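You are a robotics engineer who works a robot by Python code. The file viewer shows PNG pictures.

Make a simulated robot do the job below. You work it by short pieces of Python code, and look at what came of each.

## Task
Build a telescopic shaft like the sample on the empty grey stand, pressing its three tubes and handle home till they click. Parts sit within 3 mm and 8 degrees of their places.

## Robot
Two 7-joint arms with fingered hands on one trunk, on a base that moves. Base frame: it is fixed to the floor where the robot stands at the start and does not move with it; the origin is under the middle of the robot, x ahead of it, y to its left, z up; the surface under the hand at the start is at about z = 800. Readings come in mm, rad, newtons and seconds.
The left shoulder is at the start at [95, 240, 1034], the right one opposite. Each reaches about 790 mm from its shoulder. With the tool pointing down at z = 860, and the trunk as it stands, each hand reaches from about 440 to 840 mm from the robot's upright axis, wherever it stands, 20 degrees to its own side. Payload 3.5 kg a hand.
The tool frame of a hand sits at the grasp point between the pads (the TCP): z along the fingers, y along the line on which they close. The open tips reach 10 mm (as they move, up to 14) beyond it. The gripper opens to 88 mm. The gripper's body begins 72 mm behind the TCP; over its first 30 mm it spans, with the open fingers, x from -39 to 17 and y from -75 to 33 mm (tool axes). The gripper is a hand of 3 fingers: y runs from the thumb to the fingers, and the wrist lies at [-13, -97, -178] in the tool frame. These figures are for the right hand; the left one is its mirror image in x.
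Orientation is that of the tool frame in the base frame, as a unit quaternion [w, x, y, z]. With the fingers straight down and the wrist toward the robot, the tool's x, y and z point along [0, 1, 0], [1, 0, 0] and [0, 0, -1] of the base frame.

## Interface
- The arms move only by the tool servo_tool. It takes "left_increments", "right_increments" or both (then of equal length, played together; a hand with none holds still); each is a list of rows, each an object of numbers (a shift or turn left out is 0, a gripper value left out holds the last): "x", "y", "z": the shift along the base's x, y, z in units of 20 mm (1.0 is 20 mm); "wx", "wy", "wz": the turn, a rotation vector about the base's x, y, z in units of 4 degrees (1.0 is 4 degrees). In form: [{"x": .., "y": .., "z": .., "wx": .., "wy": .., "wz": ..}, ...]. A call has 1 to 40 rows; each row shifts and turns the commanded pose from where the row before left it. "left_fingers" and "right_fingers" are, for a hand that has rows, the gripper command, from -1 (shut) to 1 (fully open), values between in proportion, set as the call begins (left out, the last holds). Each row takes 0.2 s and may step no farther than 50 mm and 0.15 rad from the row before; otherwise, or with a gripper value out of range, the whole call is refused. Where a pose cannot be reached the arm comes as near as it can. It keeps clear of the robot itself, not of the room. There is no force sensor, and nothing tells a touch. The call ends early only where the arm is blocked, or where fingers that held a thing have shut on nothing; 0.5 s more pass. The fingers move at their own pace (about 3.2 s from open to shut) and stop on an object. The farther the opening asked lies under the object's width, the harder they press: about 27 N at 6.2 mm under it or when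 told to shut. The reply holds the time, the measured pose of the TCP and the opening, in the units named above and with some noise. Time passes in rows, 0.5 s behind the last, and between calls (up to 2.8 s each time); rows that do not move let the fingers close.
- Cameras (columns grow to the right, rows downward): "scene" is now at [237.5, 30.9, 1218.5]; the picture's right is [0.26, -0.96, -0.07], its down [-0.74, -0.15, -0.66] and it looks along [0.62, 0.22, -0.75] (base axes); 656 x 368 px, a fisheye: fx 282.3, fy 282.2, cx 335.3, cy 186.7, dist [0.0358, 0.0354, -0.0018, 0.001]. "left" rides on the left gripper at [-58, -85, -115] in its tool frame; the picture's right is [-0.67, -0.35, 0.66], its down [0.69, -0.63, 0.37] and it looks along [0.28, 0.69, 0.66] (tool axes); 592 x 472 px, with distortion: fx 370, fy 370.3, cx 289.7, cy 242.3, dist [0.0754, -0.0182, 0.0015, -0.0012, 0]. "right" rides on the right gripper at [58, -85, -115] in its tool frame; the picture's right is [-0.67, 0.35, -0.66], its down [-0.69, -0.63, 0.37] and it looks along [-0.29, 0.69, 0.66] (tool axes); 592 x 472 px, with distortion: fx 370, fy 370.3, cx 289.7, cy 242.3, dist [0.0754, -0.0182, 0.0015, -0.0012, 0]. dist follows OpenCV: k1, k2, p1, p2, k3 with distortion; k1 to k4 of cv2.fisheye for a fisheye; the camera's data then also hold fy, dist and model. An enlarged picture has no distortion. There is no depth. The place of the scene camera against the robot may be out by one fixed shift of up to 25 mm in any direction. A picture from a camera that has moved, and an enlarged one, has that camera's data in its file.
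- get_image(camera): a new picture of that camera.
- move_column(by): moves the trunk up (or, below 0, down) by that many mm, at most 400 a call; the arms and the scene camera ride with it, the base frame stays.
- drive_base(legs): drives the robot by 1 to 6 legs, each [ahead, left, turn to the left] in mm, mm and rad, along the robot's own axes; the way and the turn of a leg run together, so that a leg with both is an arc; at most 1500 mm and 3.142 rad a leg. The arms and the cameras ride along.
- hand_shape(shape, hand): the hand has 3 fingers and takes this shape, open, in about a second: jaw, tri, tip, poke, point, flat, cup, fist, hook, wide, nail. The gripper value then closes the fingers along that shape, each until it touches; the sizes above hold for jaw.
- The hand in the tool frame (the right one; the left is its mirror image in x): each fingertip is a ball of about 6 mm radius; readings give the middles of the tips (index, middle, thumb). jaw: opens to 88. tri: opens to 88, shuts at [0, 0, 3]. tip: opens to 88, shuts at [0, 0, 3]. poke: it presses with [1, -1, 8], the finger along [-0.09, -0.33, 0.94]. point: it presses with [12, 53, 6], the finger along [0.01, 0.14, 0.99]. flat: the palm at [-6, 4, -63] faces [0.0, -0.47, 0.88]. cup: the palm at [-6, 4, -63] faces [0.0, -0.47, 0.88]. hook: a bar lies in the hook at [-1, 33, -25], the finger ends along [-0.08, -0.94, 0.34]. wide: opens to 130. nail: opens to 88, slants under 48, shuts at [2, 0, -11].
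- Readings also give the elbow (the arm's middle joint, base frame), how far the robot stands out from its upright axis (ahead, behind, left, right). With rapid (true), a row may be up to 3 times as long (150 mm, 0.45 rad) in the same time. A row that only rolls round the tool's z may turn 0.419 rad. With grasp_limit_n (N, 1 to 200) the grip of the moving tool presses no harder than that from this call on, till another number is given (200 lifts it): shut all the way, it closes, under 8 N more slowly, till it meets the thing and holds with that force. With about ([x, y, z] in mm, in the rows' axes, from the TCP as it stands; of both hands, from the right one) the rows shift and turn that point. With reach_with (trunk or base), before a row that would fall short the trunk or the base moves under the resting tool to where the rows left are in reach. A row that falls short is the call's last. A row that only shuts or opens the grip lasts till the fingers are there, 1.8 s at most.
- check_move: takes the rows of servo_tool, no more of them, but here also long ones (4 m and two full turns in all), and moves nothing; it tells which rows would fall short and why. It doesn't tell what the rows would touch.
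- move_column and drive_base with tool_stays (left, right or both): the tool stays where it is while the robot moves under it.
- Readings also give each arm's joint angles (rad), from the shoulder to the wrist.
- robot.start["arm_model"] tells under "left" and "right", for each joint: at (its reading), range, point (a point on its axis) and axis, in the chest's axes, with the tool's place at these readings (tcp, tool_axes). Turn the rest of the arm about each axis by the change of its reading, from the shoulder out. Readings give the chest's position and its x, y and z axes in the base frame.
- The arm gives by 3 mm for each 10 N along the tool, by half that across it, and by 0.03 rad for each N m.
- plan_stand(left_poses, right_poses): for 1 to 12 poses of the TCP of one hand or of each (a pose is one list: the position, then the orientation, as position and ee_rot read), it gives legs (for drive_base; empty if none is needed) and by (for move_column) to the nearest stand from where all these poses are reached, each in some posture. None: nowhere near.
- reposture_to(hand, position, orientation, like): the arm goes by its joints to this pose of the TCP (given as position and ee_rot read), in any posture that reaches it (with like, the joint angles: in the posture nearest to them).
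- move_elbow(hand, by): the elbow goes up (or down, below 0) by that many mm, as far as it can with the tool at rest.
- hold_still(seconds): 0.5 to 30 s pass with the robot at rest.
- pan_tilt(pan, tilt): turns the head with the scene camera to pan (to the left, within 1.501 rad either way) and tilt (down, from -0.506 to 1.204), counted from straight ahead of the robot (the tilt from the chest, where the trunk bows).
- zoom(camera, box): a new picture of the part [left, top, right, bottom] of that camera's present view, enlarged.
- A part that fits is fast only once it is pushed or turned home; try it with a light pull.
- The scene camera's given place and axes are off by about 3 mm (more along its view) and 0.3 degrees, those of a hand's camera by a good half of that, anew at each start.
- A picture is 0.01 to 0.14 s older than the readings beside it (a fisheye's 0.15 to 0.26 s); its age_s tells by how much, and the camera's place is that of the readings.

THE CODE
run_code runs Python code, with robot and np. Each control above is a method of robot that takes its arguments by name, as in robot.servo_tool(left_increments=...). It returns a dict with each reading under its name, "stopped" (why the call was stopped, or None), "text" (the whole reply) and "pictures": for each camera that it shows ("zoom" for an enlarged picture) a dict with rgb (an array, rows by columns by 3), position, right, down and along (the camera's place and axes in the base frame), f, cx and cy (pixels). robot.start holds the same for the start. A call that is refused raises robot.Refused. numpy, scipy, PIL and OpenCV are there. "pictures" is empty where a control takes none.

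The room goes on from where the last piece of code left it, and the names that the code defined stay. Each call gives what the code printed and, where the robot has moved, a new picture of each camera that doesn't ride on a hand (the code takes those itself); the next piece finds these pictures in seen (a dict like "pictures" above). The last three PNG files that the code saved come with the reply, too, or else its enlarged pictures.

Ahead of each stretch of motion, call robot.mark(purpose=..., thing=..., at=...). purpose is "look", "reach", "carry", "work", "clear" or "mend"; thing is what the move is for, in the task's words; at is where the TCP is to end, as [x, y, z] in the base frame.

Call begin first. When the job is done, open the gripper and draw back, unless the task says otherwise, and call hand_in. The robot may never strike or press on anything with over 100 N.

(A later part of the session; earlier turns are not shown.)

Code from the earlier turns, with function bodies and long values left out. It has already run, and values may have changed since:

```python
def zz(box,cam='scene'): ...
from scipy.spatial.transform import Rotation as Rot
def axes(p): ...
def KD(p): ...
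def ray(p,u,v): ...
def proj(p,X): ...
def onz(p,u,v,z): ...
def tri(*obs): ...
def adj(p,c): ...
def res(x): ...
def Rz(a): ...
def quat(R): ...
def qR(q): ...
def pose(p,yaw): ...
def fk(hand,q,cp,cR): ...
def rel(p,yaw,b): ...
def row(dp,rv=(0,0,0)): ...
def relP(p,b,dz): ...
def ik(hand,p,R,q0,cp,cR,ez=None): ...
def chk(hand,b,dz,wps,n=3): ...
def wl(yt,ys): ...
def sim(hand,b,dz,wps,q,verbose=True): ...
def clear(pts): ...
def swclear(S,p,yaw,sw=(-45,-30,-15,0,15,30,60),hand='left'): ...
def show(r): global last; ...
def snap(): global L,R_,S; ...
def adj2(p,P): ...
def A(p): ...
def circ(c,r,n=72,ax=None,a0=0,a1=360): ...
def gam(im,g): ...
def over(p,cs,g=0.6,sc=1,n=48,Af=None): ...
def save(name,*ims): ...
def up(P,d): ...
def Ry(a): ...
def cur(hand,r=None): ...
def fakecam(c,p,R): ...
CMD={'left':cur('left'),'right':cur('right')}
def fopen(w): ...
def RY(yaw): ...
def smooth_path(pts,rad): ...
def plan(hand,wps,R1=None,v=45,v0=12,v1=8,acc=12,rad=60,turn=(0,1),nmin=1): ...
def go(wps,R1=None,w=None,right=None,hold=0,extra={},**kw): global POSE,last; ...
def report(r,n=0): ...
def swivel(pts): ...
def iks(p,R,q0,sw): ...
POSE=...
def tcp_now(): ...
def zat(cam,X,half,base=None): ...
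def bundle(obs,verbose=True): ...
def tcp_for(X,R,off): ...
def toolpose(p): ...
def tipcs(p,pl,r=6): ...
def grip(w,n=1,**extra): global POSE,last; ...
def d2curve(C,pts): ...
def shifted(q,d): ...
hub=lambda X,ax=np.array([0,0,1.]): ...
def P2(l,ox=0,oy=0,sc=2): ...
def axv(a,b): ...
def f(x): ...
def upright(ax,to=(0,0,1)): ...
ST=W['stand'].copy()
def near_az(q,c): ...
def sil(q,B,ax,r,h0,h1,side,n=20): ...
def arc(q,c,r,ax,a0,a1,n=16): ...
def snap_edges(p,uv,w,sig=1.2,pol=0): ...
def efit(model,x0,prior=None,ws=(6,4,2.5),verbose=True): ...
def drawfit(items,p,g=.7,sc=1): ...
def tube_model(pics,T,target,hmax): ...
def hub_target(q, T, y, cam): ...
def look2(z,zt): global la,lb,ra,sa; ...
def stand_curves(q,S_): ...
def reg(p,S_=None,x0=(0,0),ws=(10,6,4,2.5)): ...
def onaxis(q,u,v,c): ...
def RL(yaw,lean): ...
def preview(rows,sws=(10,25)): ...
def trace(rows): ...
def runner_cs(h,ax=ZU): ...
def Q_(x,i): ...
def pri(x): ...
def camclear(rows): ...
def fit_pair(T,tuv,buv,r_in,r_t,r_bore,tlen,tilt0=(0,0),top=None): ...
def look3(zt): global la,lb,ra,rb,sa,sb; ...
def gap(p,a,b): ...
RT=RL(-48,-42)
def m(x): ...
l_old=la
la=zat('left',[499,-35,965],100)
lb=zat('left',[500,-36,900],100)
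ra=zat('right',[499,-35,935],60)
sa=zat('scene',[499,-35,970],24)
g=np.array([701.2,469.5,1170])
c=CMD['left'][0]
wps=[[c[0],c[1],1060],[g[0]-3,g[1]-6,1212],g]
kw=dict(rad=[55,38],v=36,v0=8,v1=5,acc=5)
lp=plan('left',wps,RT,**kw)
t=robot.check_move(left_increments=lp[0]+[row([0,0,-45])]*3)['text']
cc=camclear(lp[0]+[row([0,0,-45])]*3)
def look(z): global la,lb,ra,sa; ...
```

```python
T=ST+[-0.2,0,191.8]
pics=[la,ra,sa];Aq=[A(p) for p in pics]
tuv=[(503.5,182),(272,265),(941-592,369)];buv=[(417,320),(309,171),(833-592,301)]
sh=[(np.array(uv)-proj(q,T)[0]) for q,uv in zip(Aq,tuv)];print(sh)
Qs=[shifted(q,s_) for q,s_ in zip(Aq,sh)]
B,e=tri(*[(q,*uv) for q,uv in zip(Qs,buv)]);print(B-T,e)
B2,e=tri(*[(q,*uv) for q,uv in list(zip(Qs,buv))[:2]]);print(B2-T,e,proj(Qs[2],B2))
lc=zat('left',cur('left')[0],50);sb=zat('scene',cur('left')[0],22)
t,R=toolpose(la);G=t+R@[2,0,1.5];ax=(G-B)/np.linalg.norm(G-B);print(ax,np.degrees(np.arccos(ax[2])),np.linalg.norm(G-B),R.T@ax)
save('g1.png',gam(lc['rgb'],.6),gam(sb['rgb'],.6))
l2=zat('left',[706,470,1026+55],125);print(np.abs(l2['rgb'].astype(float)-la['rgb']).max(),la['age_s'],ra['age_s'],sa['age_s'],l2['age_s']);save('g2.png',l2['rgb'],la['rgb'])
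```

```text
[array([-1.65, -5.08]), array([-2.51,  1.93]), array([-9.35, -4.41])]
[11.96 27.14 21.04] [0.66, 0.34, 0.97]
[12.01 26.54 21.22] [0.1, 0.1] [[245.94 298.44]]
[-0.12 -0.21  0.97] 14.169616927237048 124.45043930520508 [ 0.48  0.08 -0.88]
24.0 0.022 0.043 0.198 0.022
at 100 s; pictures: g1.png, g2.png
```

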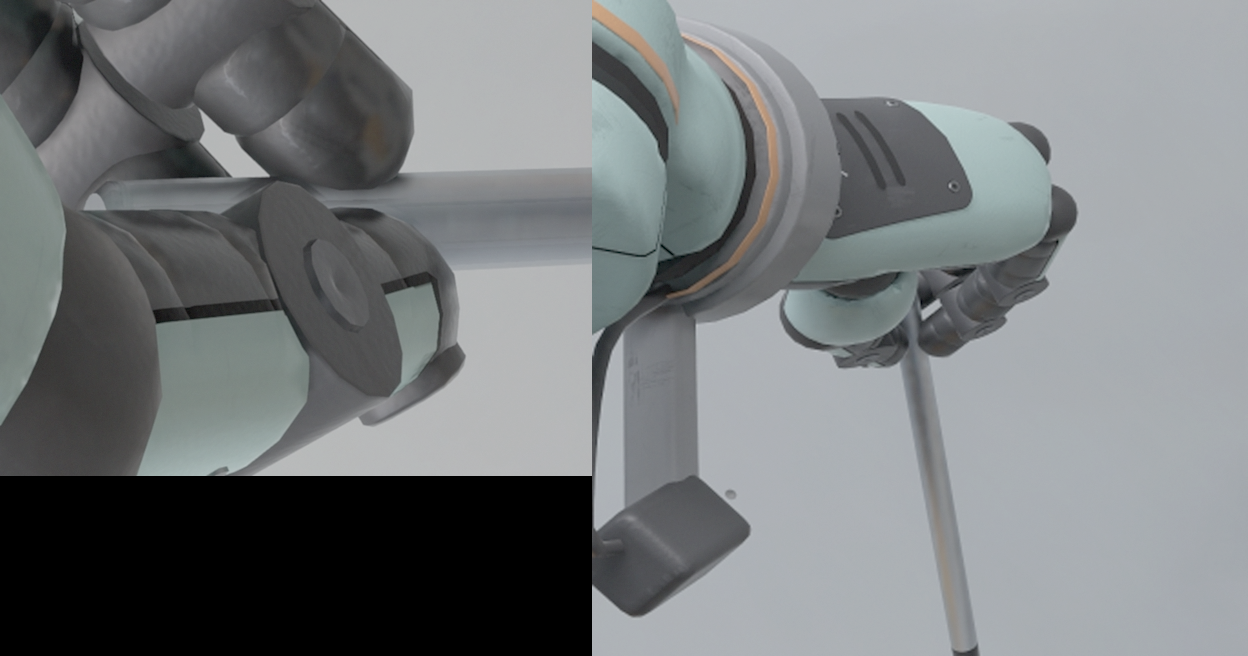

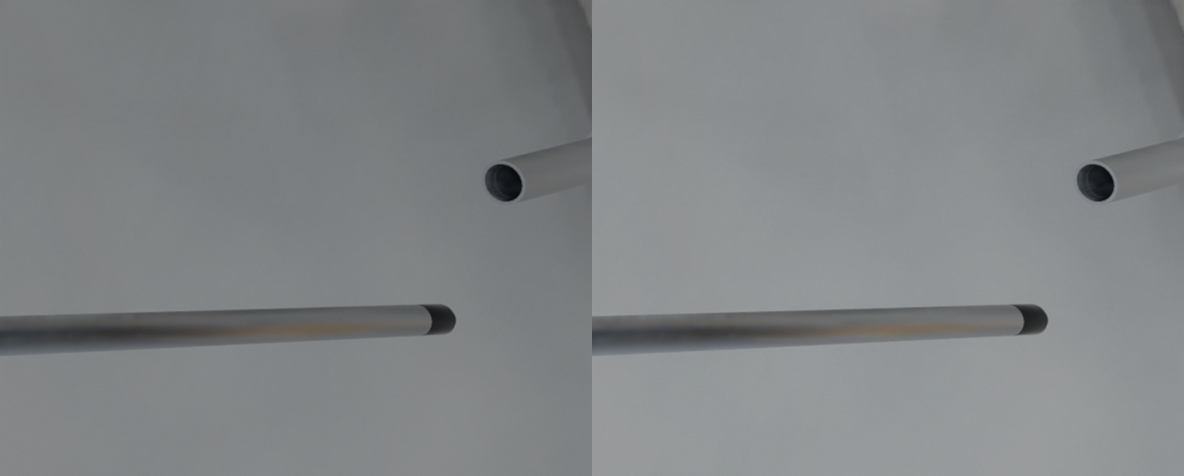

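```python
def m(x):
    B=x[:3];ax=axv(x[3]/100,x[4]/100);out=[]
    for p,q in list(zip(pics,Qs))[:2]:
        out+=[(p,proj(q,c)) for c in [sil(q,B,ax,3.5,3,95,sd) for sd in(1,-1)]+[arc(q,B,3.5,ax,-60,60)]]
    return out
x=efit(m,np.r_[B2,100*ax[:2]/ax[2]],ws=(8,5,3));ax=axv(x[3]/100,x[4]/100);tip=x[:3]-10*ax;print(tip-T,ax)
rod37=(R.T@ax,R.T@(tip-t))
d=T+6*ax-tip;c=CMD['left'][0]
robot.mark(purpose='mend',thing='thin tube',at=[float(v) for v in c+d])
r=go([c+d],v=9,v0=6,v1=4,acc=2,hold=1);look(1026)
```

```text
n 97 median res 0.25 [20, 20, 15, 14, 13, 15]
[12.79 28.35 12.15] [-0.13 -0.21  0.97]
[38] t=101.7 rows=6 stop=None tcp=[ 687.7  440.9 1162.1] err=[ 0.05  1.   -1.56] rerr=[-0.35 -0.09  0.18] w=0.0
    tips [[-4.8, 6.6, 2.4], [8.4, 2.1, 3.7], [-0.4, -7.4, 2.1]] elbow [330.3, 624.8, 1375.4] q [1.197, 1.662, -1.354, 1.827, 1.037, -0.866, 0.504] chest [-14.7, 214.3, 1305.2]
at 102 s; pictures: scene, g1.png, g2.png
```

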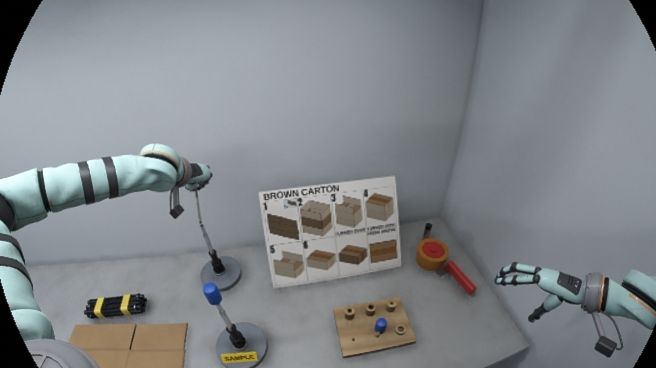

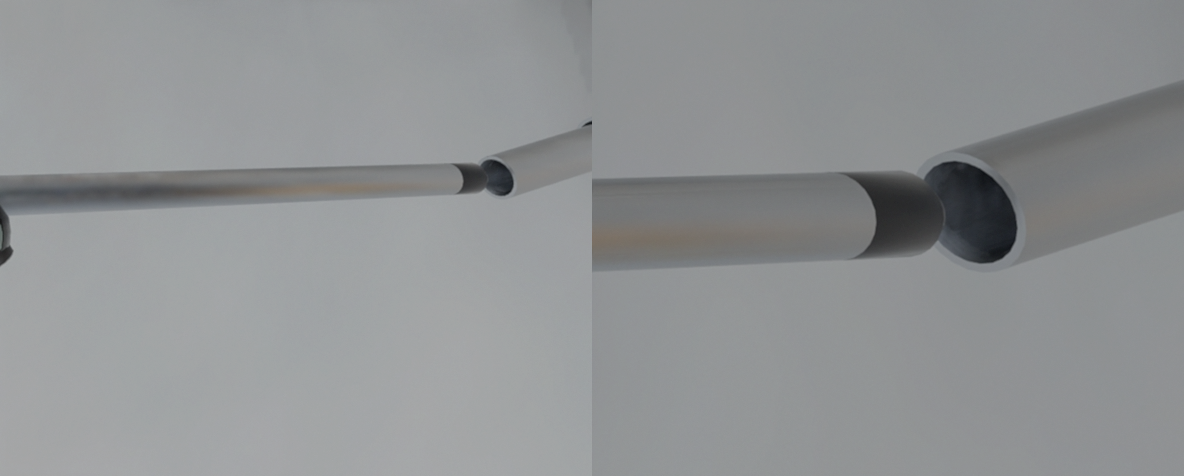

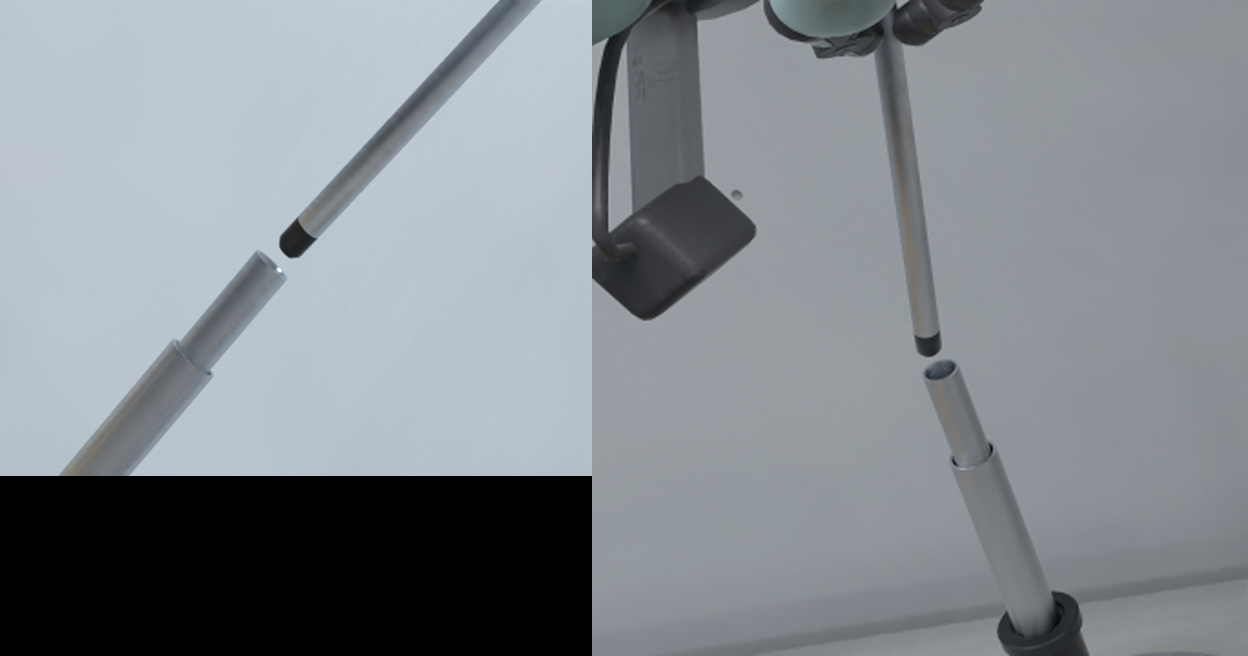

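```python
def rodfit(tuv,buv,ax0):
    global pics,Qs
    pics=[lb,ra,sa,la];Aq=[A(p) for p in pics]
    sh=[(np.array(uv)-proj(q,T)[0]) for q,uv in zip(Aq,tuv)];sh.append(sh[0]*la['f']/lb['f']);print(sh)
    Qs=[shifted(q,s_) for q,s_ in zip(Aq,sh)]
    B,e=tri(*[(q,*uv) for q,uv in zip(Qs,buv)]);print('3 views',B-T,e)
    B2,e=tri(*[(q,*uv) for q,uv in list(zip(Qs,buv))[:2]]);print('l+r',B2-T,e,proj(Qs[2],B2))
    def m(x):
        B=x[:3];ax=axv(x[3]/100,x[4]/100);out=[]
        for p,q in zip(pics,Qs):
            if p is not sa: out+=[(p,proj(q,c)) for c in [sil(q,B,ax,3.5,3,95,sd) for sd in(1,-1)]+[arc(q,B,3.5,ax,-60,60)]]
        return out
    x=efit(m,np.r_[B2,100*ax0[:2]/ax0[2]],ws=(8,5,3));ax=axv(x[3]/100,x[4]/100)
    it=m(x);save('g1.png',drawfit(it,lb),drawfit(it,ra))
    return x[:3]-10*ax,ax
tip,ax=rodfit([(971-592,212),(272,265),(941-592,369)],[(838-592,216),(307,228),(927-592,333)],ax)
t,R=toolpose(la);print(tip-T,ax,R.T@ax,R.T@(tip-t),rod37)
```

```text
[array([ 8.47, -2.38]), array([-2.45,  2.36]), array([-9.15, -4.34]), array([ 3.06, -0.86])]
3 views [-1.13 -1.98 15.02] [1.24, 0.41, 1.56]
l+r [-1.62 -3.24 15.07] [0.13, 0.13] [[344.76 333.89]]
n 133 median res 0.27 [5, 6, 15, 19, 17, 16, 20, 20, 15]
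[-0.41 -1.36  5.94] [-0.13 -0.21  0.97] [ 0.47  0.07 -0.88] [-61.97  -9.31 116.84] (array([ 0.48,  0.07, -0.88]), array([-62.11,  -9.99, 118.09]))
at 102 s; pictures: g1.png
```

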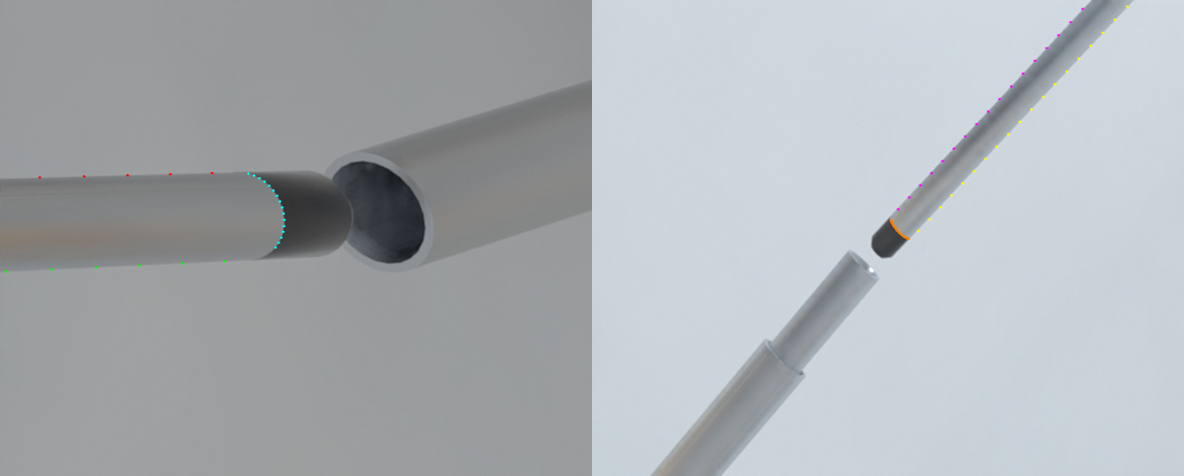

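```python
r=robot.hold_still(seconds=0.6);POSE+=1;last=r;report(r);look(1026)
```

```text
[39] t=102.3 rows=0 stop=None tcp=[ 687.7  441.1 1162.1] err=[ 0.05  1.2  -1.56] rerr=[-0.25 -0.06  0.22] w=0.0
    tips [[-4.8, 6.6, 2.4], [8.4, 2.1, 3.7], [-0.4, -7.4, 2.1]] elbow [330.3, 624.8, 1375.4] q [1.197, 1.662, -1.354, 1.826, 1.037, -0.864, 0.503] chest [-14.7, 214.4, 1305.2]
at 102 s; pictures: scene, g1.png, g2.png
```

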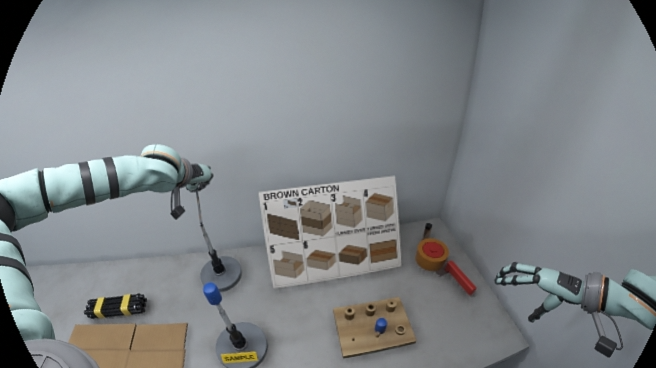

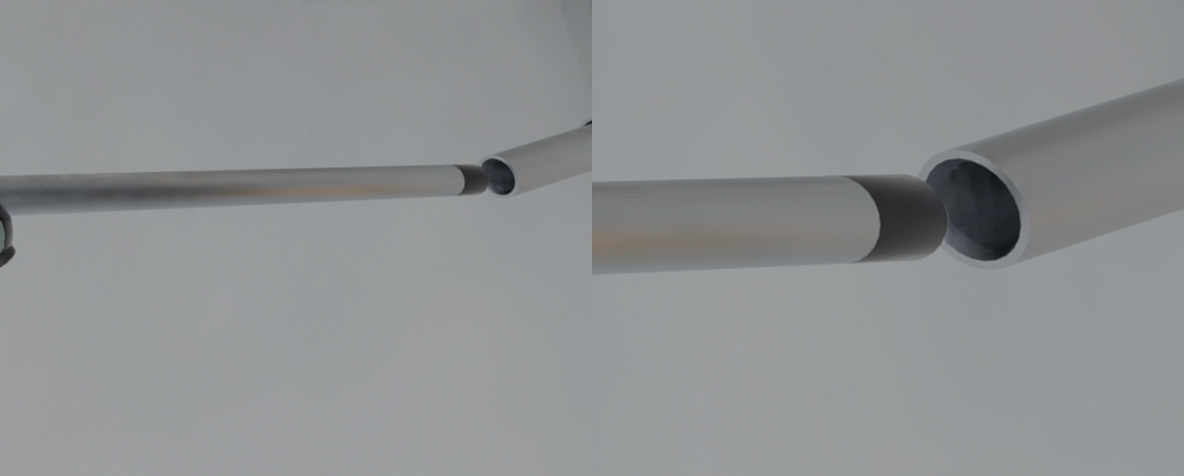

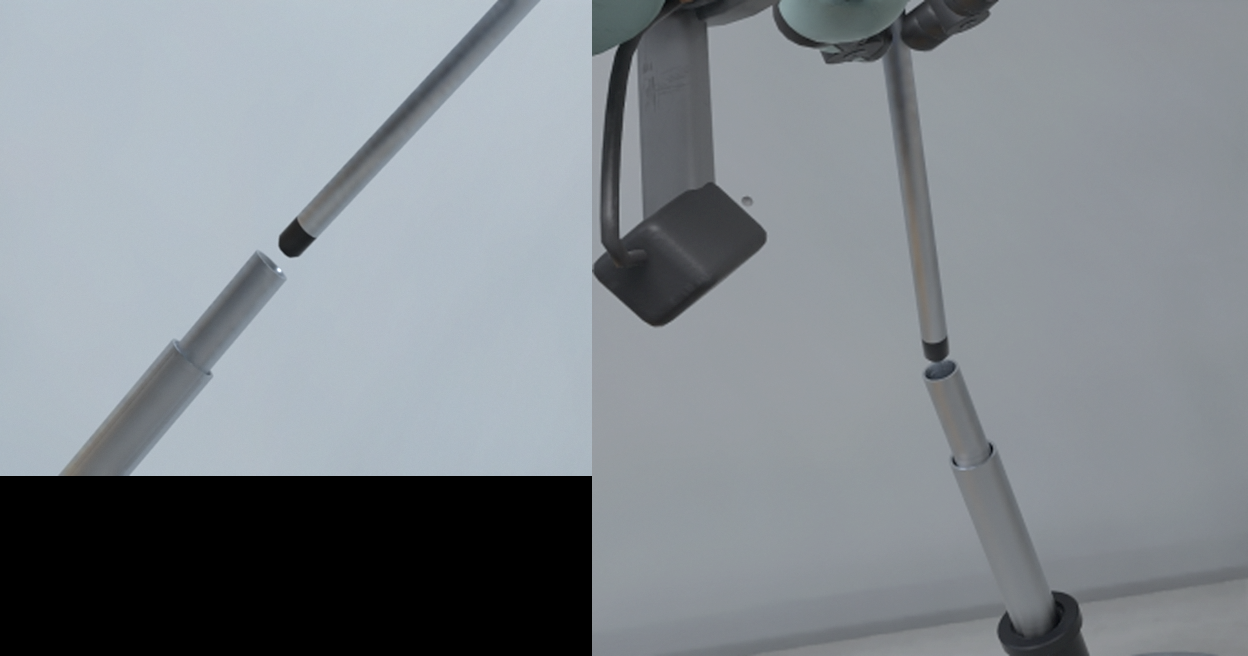

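```python
tip,ax=rodfit([(974.5-592,209),(271.5,265),(941-592,370)],[(842-592,219),(307,227.5),(935-592,338)],ax);print(tip-T)
d=T+[0.4,0.65,-5]-tip;c=CMD['left'][0];print(d)
robot.mark(purpose='carry',thing='thin tube',at=[float(v) for v in c+d])
r=go([c+d],v=3,v0=3,v1=3,acc=1);look(1026)
```

```text
[array([ 7.3 , -3.11]), array([-2.66,  1.88]), array([-9.17, -3.52]), array([ 2.64, -1.13])]
3 views [-1.59 -2.79 14.81] [0.39, 0.38, 0.75]
l+r [-1.27 -2.77 15.04] [0.01, 0.01] [[343.46 334.34]]
n 132 median res 0.26 [5, 6, 15, 19, 17, 15, 20, 20, 15]
[-0.24 -0.8   5.91]
[  0.64   1.45 -10.91]
[40] t=103.4 rows=4 stop=None tcp=[ 688.1  442.3 1152.1] err=[-0.2   0.96 -0.65] rerr=[-0.25 -0.06  0.22] w=0.0
    tips [[-4.8, 6.6, 2.4], [8.4, 2.1, 3.7], [-0.4, -7.4, 2.1]] elbow [334.8, 630.5, 1372.1] q [1.175, 1.651, -1.358, 1.817, 1.002, -0.845, 0.52] chest [-14.7, 214.3, 1305.2]
at 103 s; pictures: scene, g1.png, g2.png
```

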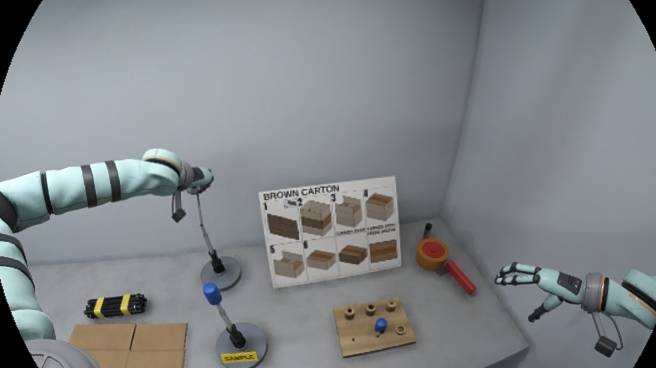

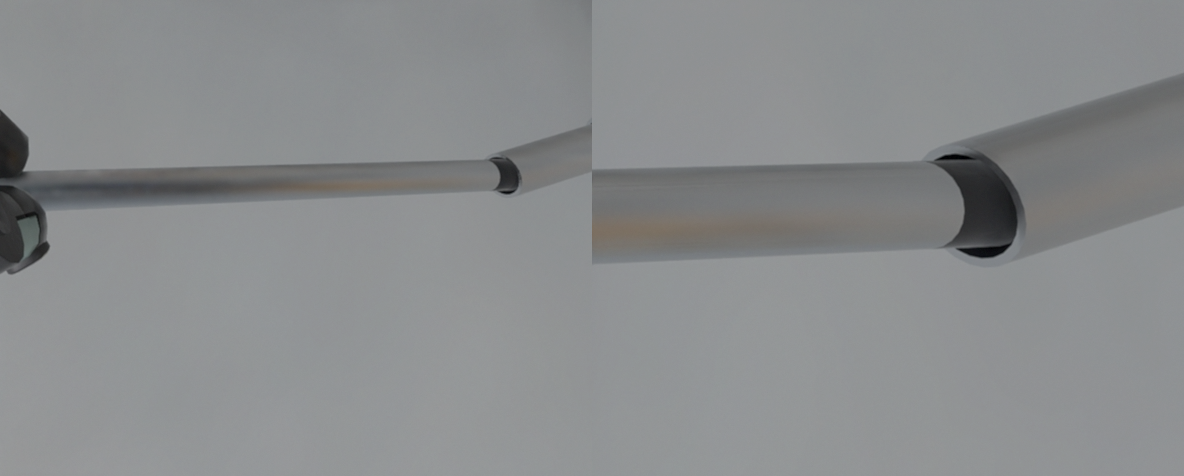

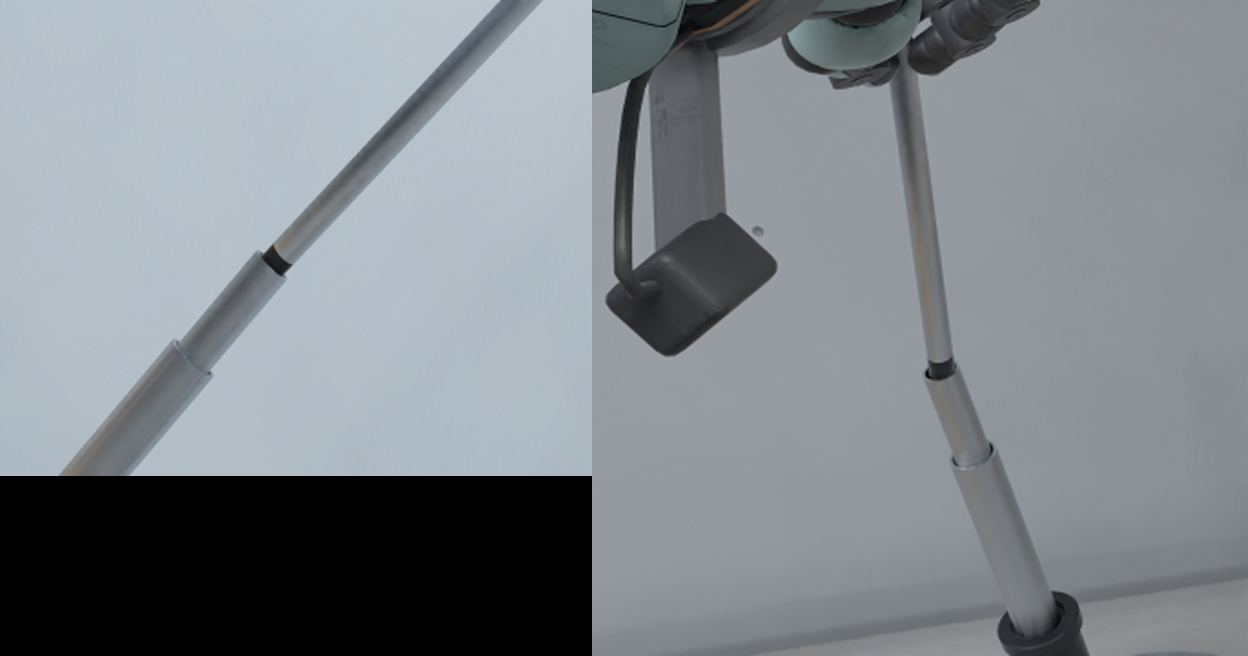

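```python
p,R=cur('left');off=T+[0.4,0.6,-4.5]-p;print(off,R@rod37[1])
rv=Rot.from_matrix(upright(ax)).as_rotvec();n=8;c,R0=CMD['left'];P=[c]
for k in range(1,n+1):
    f=k/n;Rk=Rot.from_rotvec(rv*f).as_matrix()
    P.append(c+off+np.array([-0.4,-0.6,0])*f+[0,0,-(6*f+11*f**3)]-Rk@off)
rows=[row(P[k+1]-P[k],rv/n) for k in range(n)]
t=robot.check_move(left_increments=rows+[row([0,0,-50])]*2)['text'];print(t,P[-1])
if t.startswith('every'):
    robot.mark(purpose='carry',thing='thin tube',at=[float(v) for v in P[-1]+[0,0,-92]])
    r=robot.servo_tool(left_increments=rows);CMD['left']=(P[-1],Rot.from_rotvec(rv).as_matrix()@R0);POSE+=1;last=r;report(r);look(1026)
```

```text
[  18.05   28.14 -130.6 ] [  17.75   28.92 -129.43]
every row is in reach
left fingertips at the last pose, as now bent (base frame): [[707.0, 463.0, 1035.0], [713.0, 475.0, 1040.0], [700.0, 476.0, 1037.0]] [ 704.98  469.17 1139.96]
[41] t=105.5 rows=0 stop=None tcp=[ 704.8  469.6 1138.6] err=[-0.18  0.43 -1.36] rerr=[-0.24 -0.26  0.24] w=0.0
    tips [[-4.8, 6.6, 2.4], [8.4, 2.1, 3.7], [-0.4, -7.4, 2.1]] elbow [329.8, 629.0, 1372.8] q [1.162, 1.669, -1.391, 1.602, 1.445, -0.565, 0.093] chest [-14.5, 214.7, 1305.2]
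at 105 s; pictures: scene, g1.png, g2.png
```

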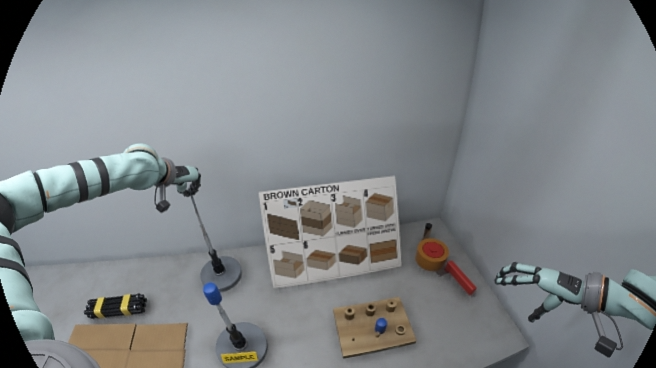

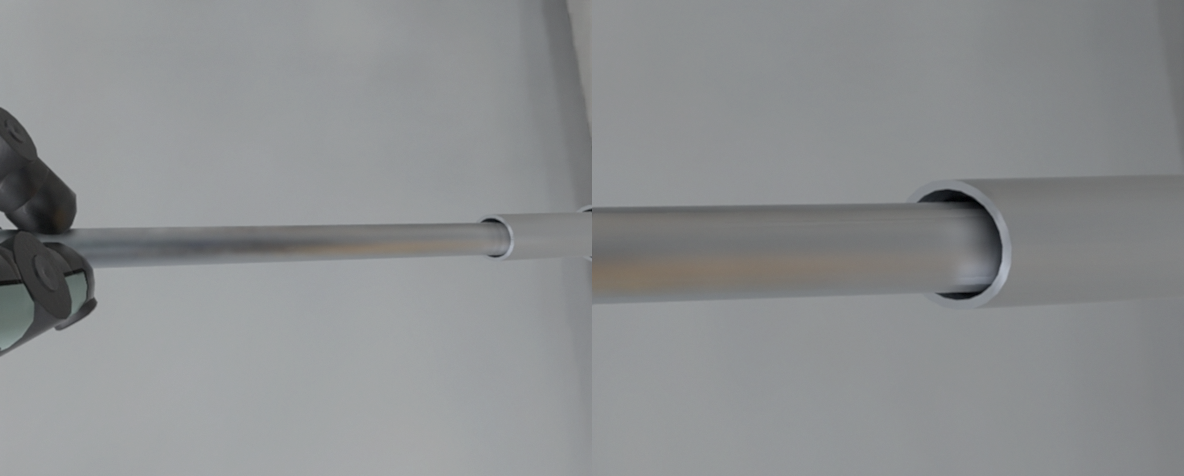

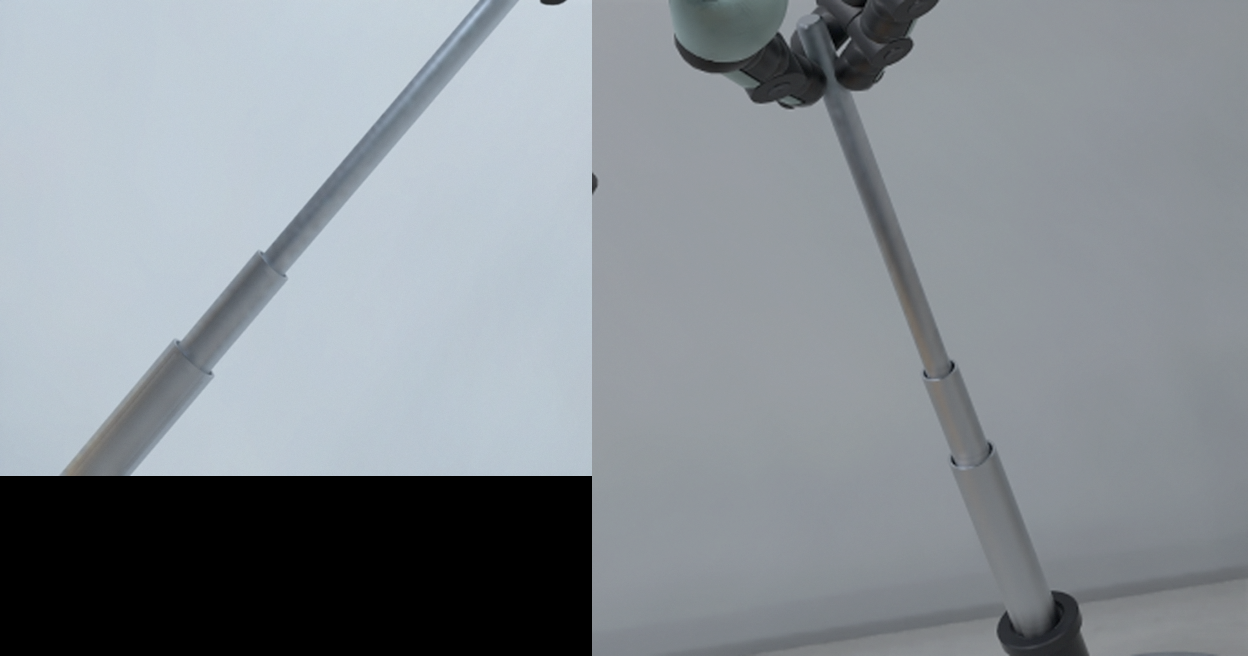

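```python
c=CMD['left'][0];g=c+[0,0,-91.5]
robot.mark(purpose='carry',thing='thin tube',at=[float(v) for v in g])
r=go([g],v=13,v0=7,v1=3,acc=2)
look3(1062)
```

```text
[42] t=107.8 rows=10 stop=None tcp=[ 703.9  469.8 1046.6] err=[-1.08  0.63 -1.86] rerr=[-0.24 -0.26  0.24] w=0.0
    tips [[-4.8, 6.6, 2.4], [8.4, 2.1, 3.7], [-0.4, -7.4, 2.1]] elbow [345.0, 621.0, 1335.6] q [0.998, 1.548, -1.422, 1.532, 1.058, -0.382, 0.347] chest [-13.4, 213.8, 1305.5]
at 108 s; pictures: scene, g1.png, g2.png
```

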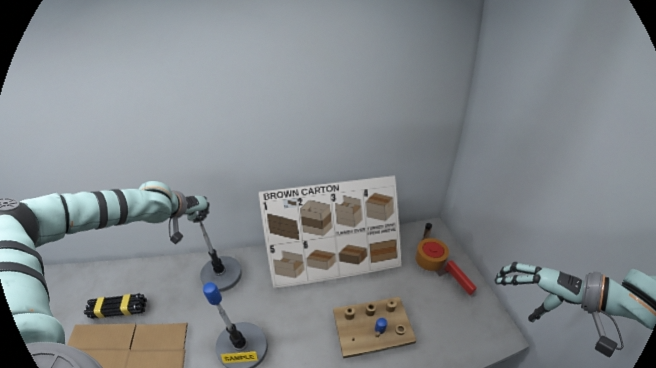

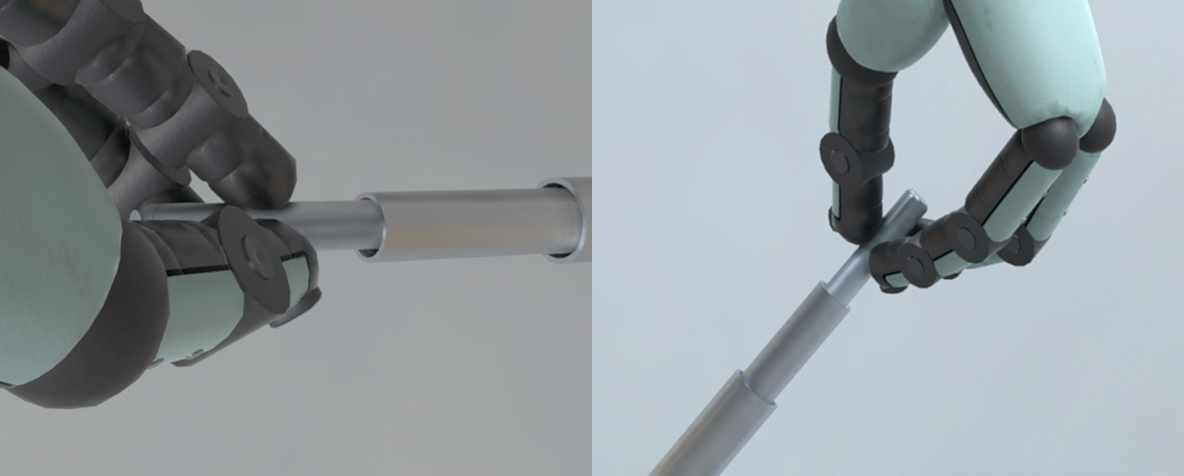

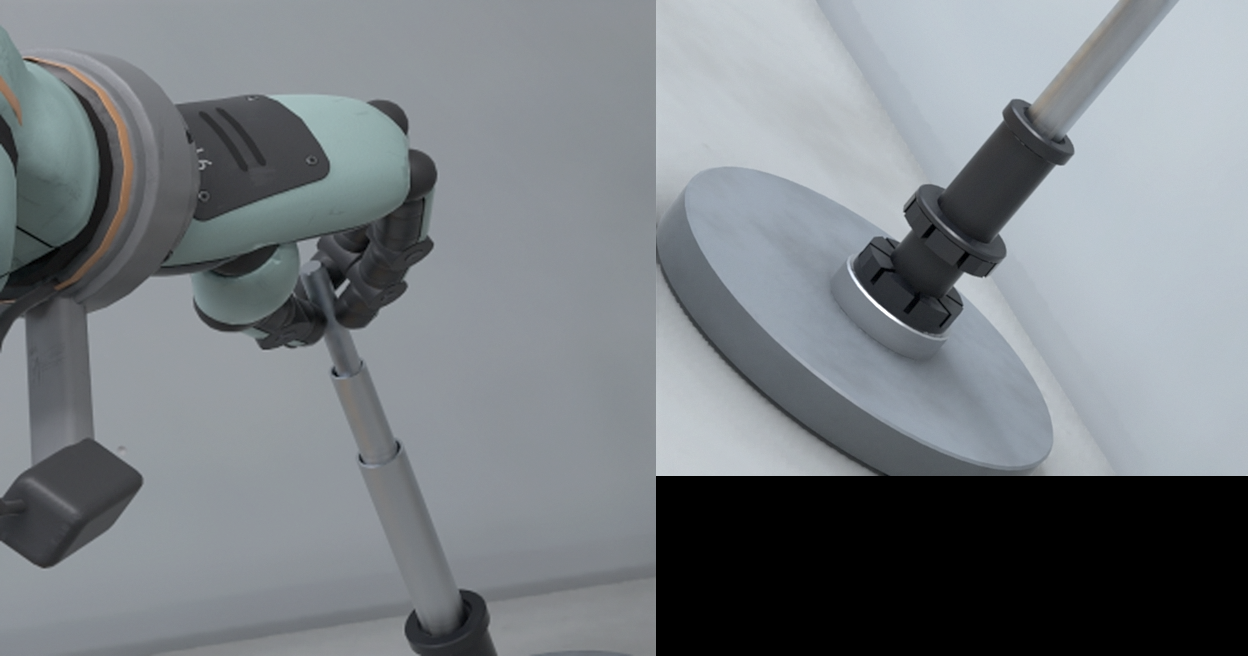

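```python
print(gap(ra,(327,194),(244,295)),gap(ra,(244,295),(165,388)))
c=CMD['left'][0];g=c+[0.3,0,-9]
robot.mark(purpose='work',thing='thin tube',at=[float(v) for v in g])
r=go([g],v=2,v0=1.5,v1=1.5,acc=.3,w=0,extra={'grasp_limit_n':13})
look3(1062)
```

```text
[-0.29  0.24 36.41] [ 0.1  -0.08 35.01]
[43] t=109.0 rows=5 stop=None tcp=[ 703.2  467.7 1043. ] err=[-2.08 -1.47  3.54] rerr=[-0.36 -0.57  0.21] w=0.0
    tips [[-6.2, 3.0, 2.9], [8.4, 2.1, 3.7], [1.2, -5.5, 1.8]] elbow [348.4, 616.9, 1331.5] q [0.983, 1.534, -1.412, 1.52, 1.031, -0.375, 0.365] chest [-16.1, 211.7, 1305.9]
at 109 s; pictures: scene, g1.png, g2.png
```

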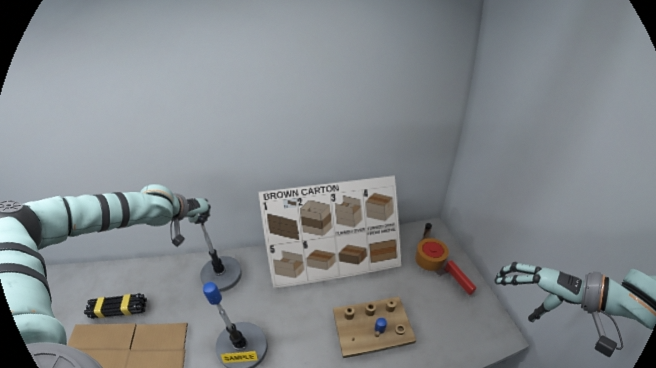

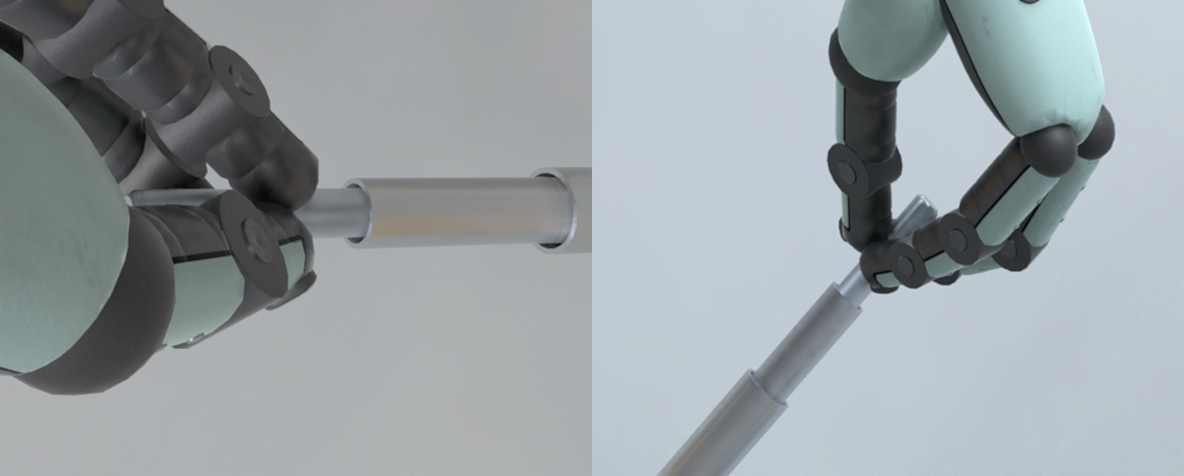

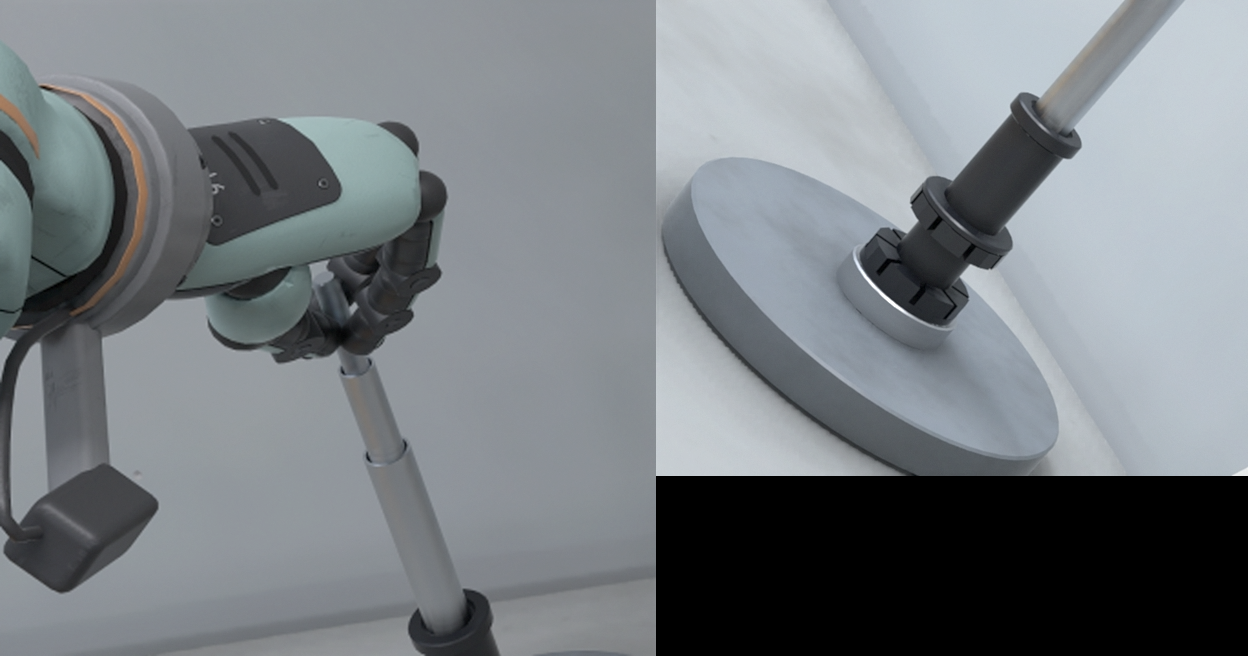

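```python
print(gap(ra,(338,199),(256,296)))
c=CMD['left'][0];g=c+[-1.2,1.0,10]
robot.mark(purpose='work',thing='thin tube',at=[float(v) for v in g])
r=go([g],v=3.4,v0=3.4,v1=3.4,acc=1)
look3(1065)
```

```text
[ 0.02 -0.02 35.5 ]
[44] t=109.8 rows=3 stop=None tcp=[ 703.5  469.8 1046.5] err=[-0.58 -0.37 -2.96] rerr=[-0.36 -0.19  0.12] w=0.0
    tips [[-6.2, 3.0, 2.9], [8.4, 2.1, 3.7], [1.2, -5.5, 1.8]] elbow [348.0, 622.6, 1335.5] q [0.998, 1.55, -1.421, 1.536, 1.063, -0.384, 0.344] chest [-13.9, 215.2, 1305.5]
at 110 s; pictures: scene, g1.png, g2.png
```

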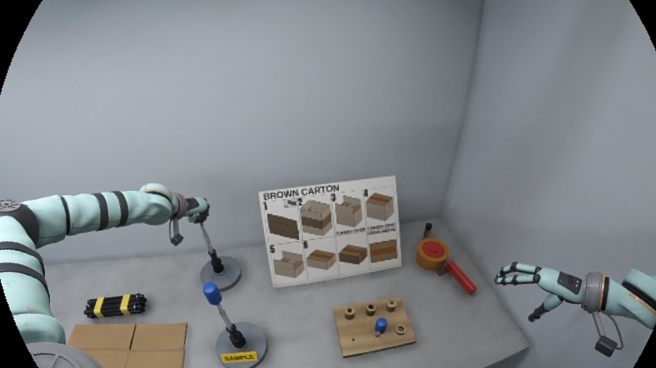

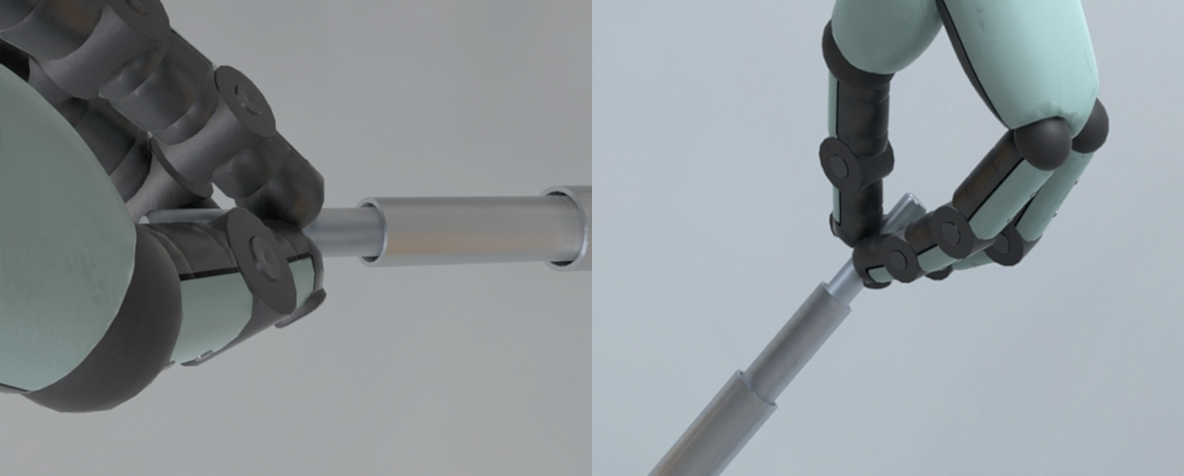

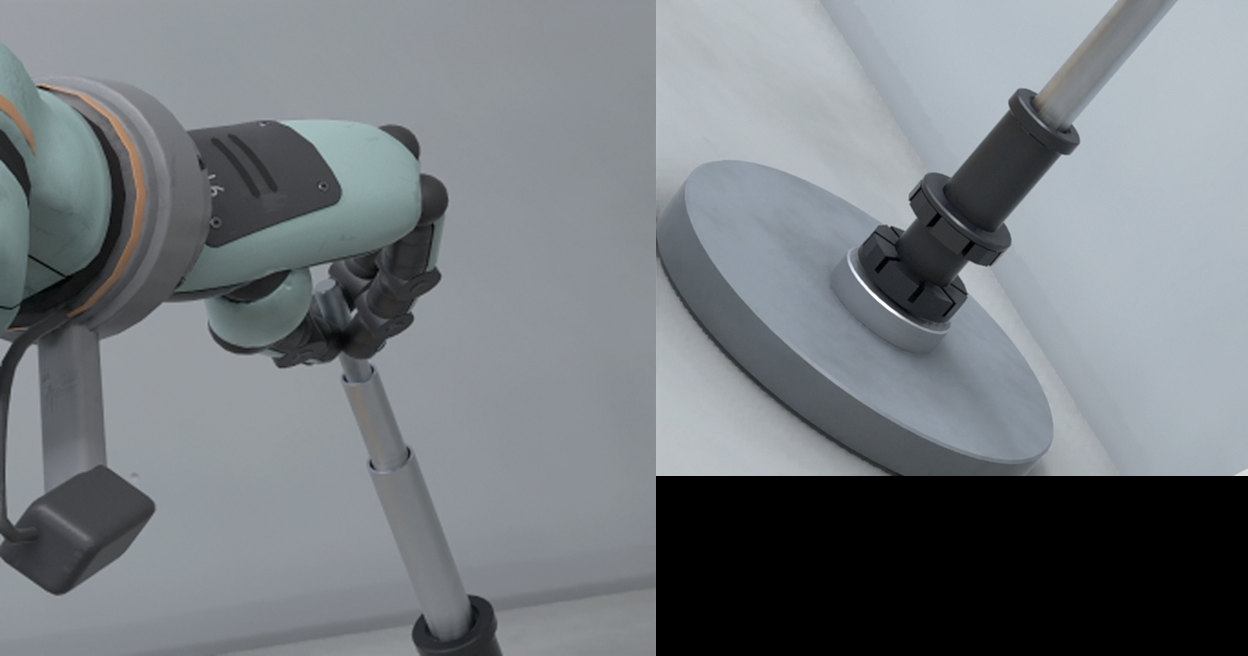

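```python
print(gap(ra,(325,197),(244,295)))
c=CMD['left'][0];g=c+[0,0,-4]
robot.mark(purpose='work',thing='thin tube',at=[float(v) for v in g])
r=go([g],v=3,v0=3,v1=3,acc=1)
robot.mark(purpose='clear',thing='thin tube',at=[700,466,1120])
r=grip(28,grasp_limit_n=9)
look3(1062)
```

```text
[-0.24  0.2  35.36]
[45] t=110.5 rows=2 stop=None tcp=[ 704.9  471.  1044.7] err=[ 0.82  0.83 -0.76] rerr=[-0.36 -0.19  0.12] w=0.0
    tips [[-6.2, 3.0, 2.9], [8.4, 2.1, 3.7], [1.2, -5.5, 1.8]] elbow [349.6, 619.4, 1332.7] q [0.991, 1.545, -1.419, 1.527, 1.056, -0.377, 0.346] chest [-14.2, 215.1, 1305.6]
[46] t=111.8 rows=1 stop=None tcp=[ 704.8  471.1 1044.4] err=[ 0.72  0.93 -1.06] rerr=[-0.21 -0.25  0.14] w=31.4
    tips [[-3.8, 22.6, 3.4], [9.1, 22.5, 2.9], [0.0, -20.9, 2.0]] elbow [349.6, 619.4, 1332.7] q [0.99, 1.545, -1.419, 1.527, 1.052, -0.377, 0.347] chest [-14.3, 215.0, 1305.6]
at 112 s; pictures: scene, g1.png, g2.png
```

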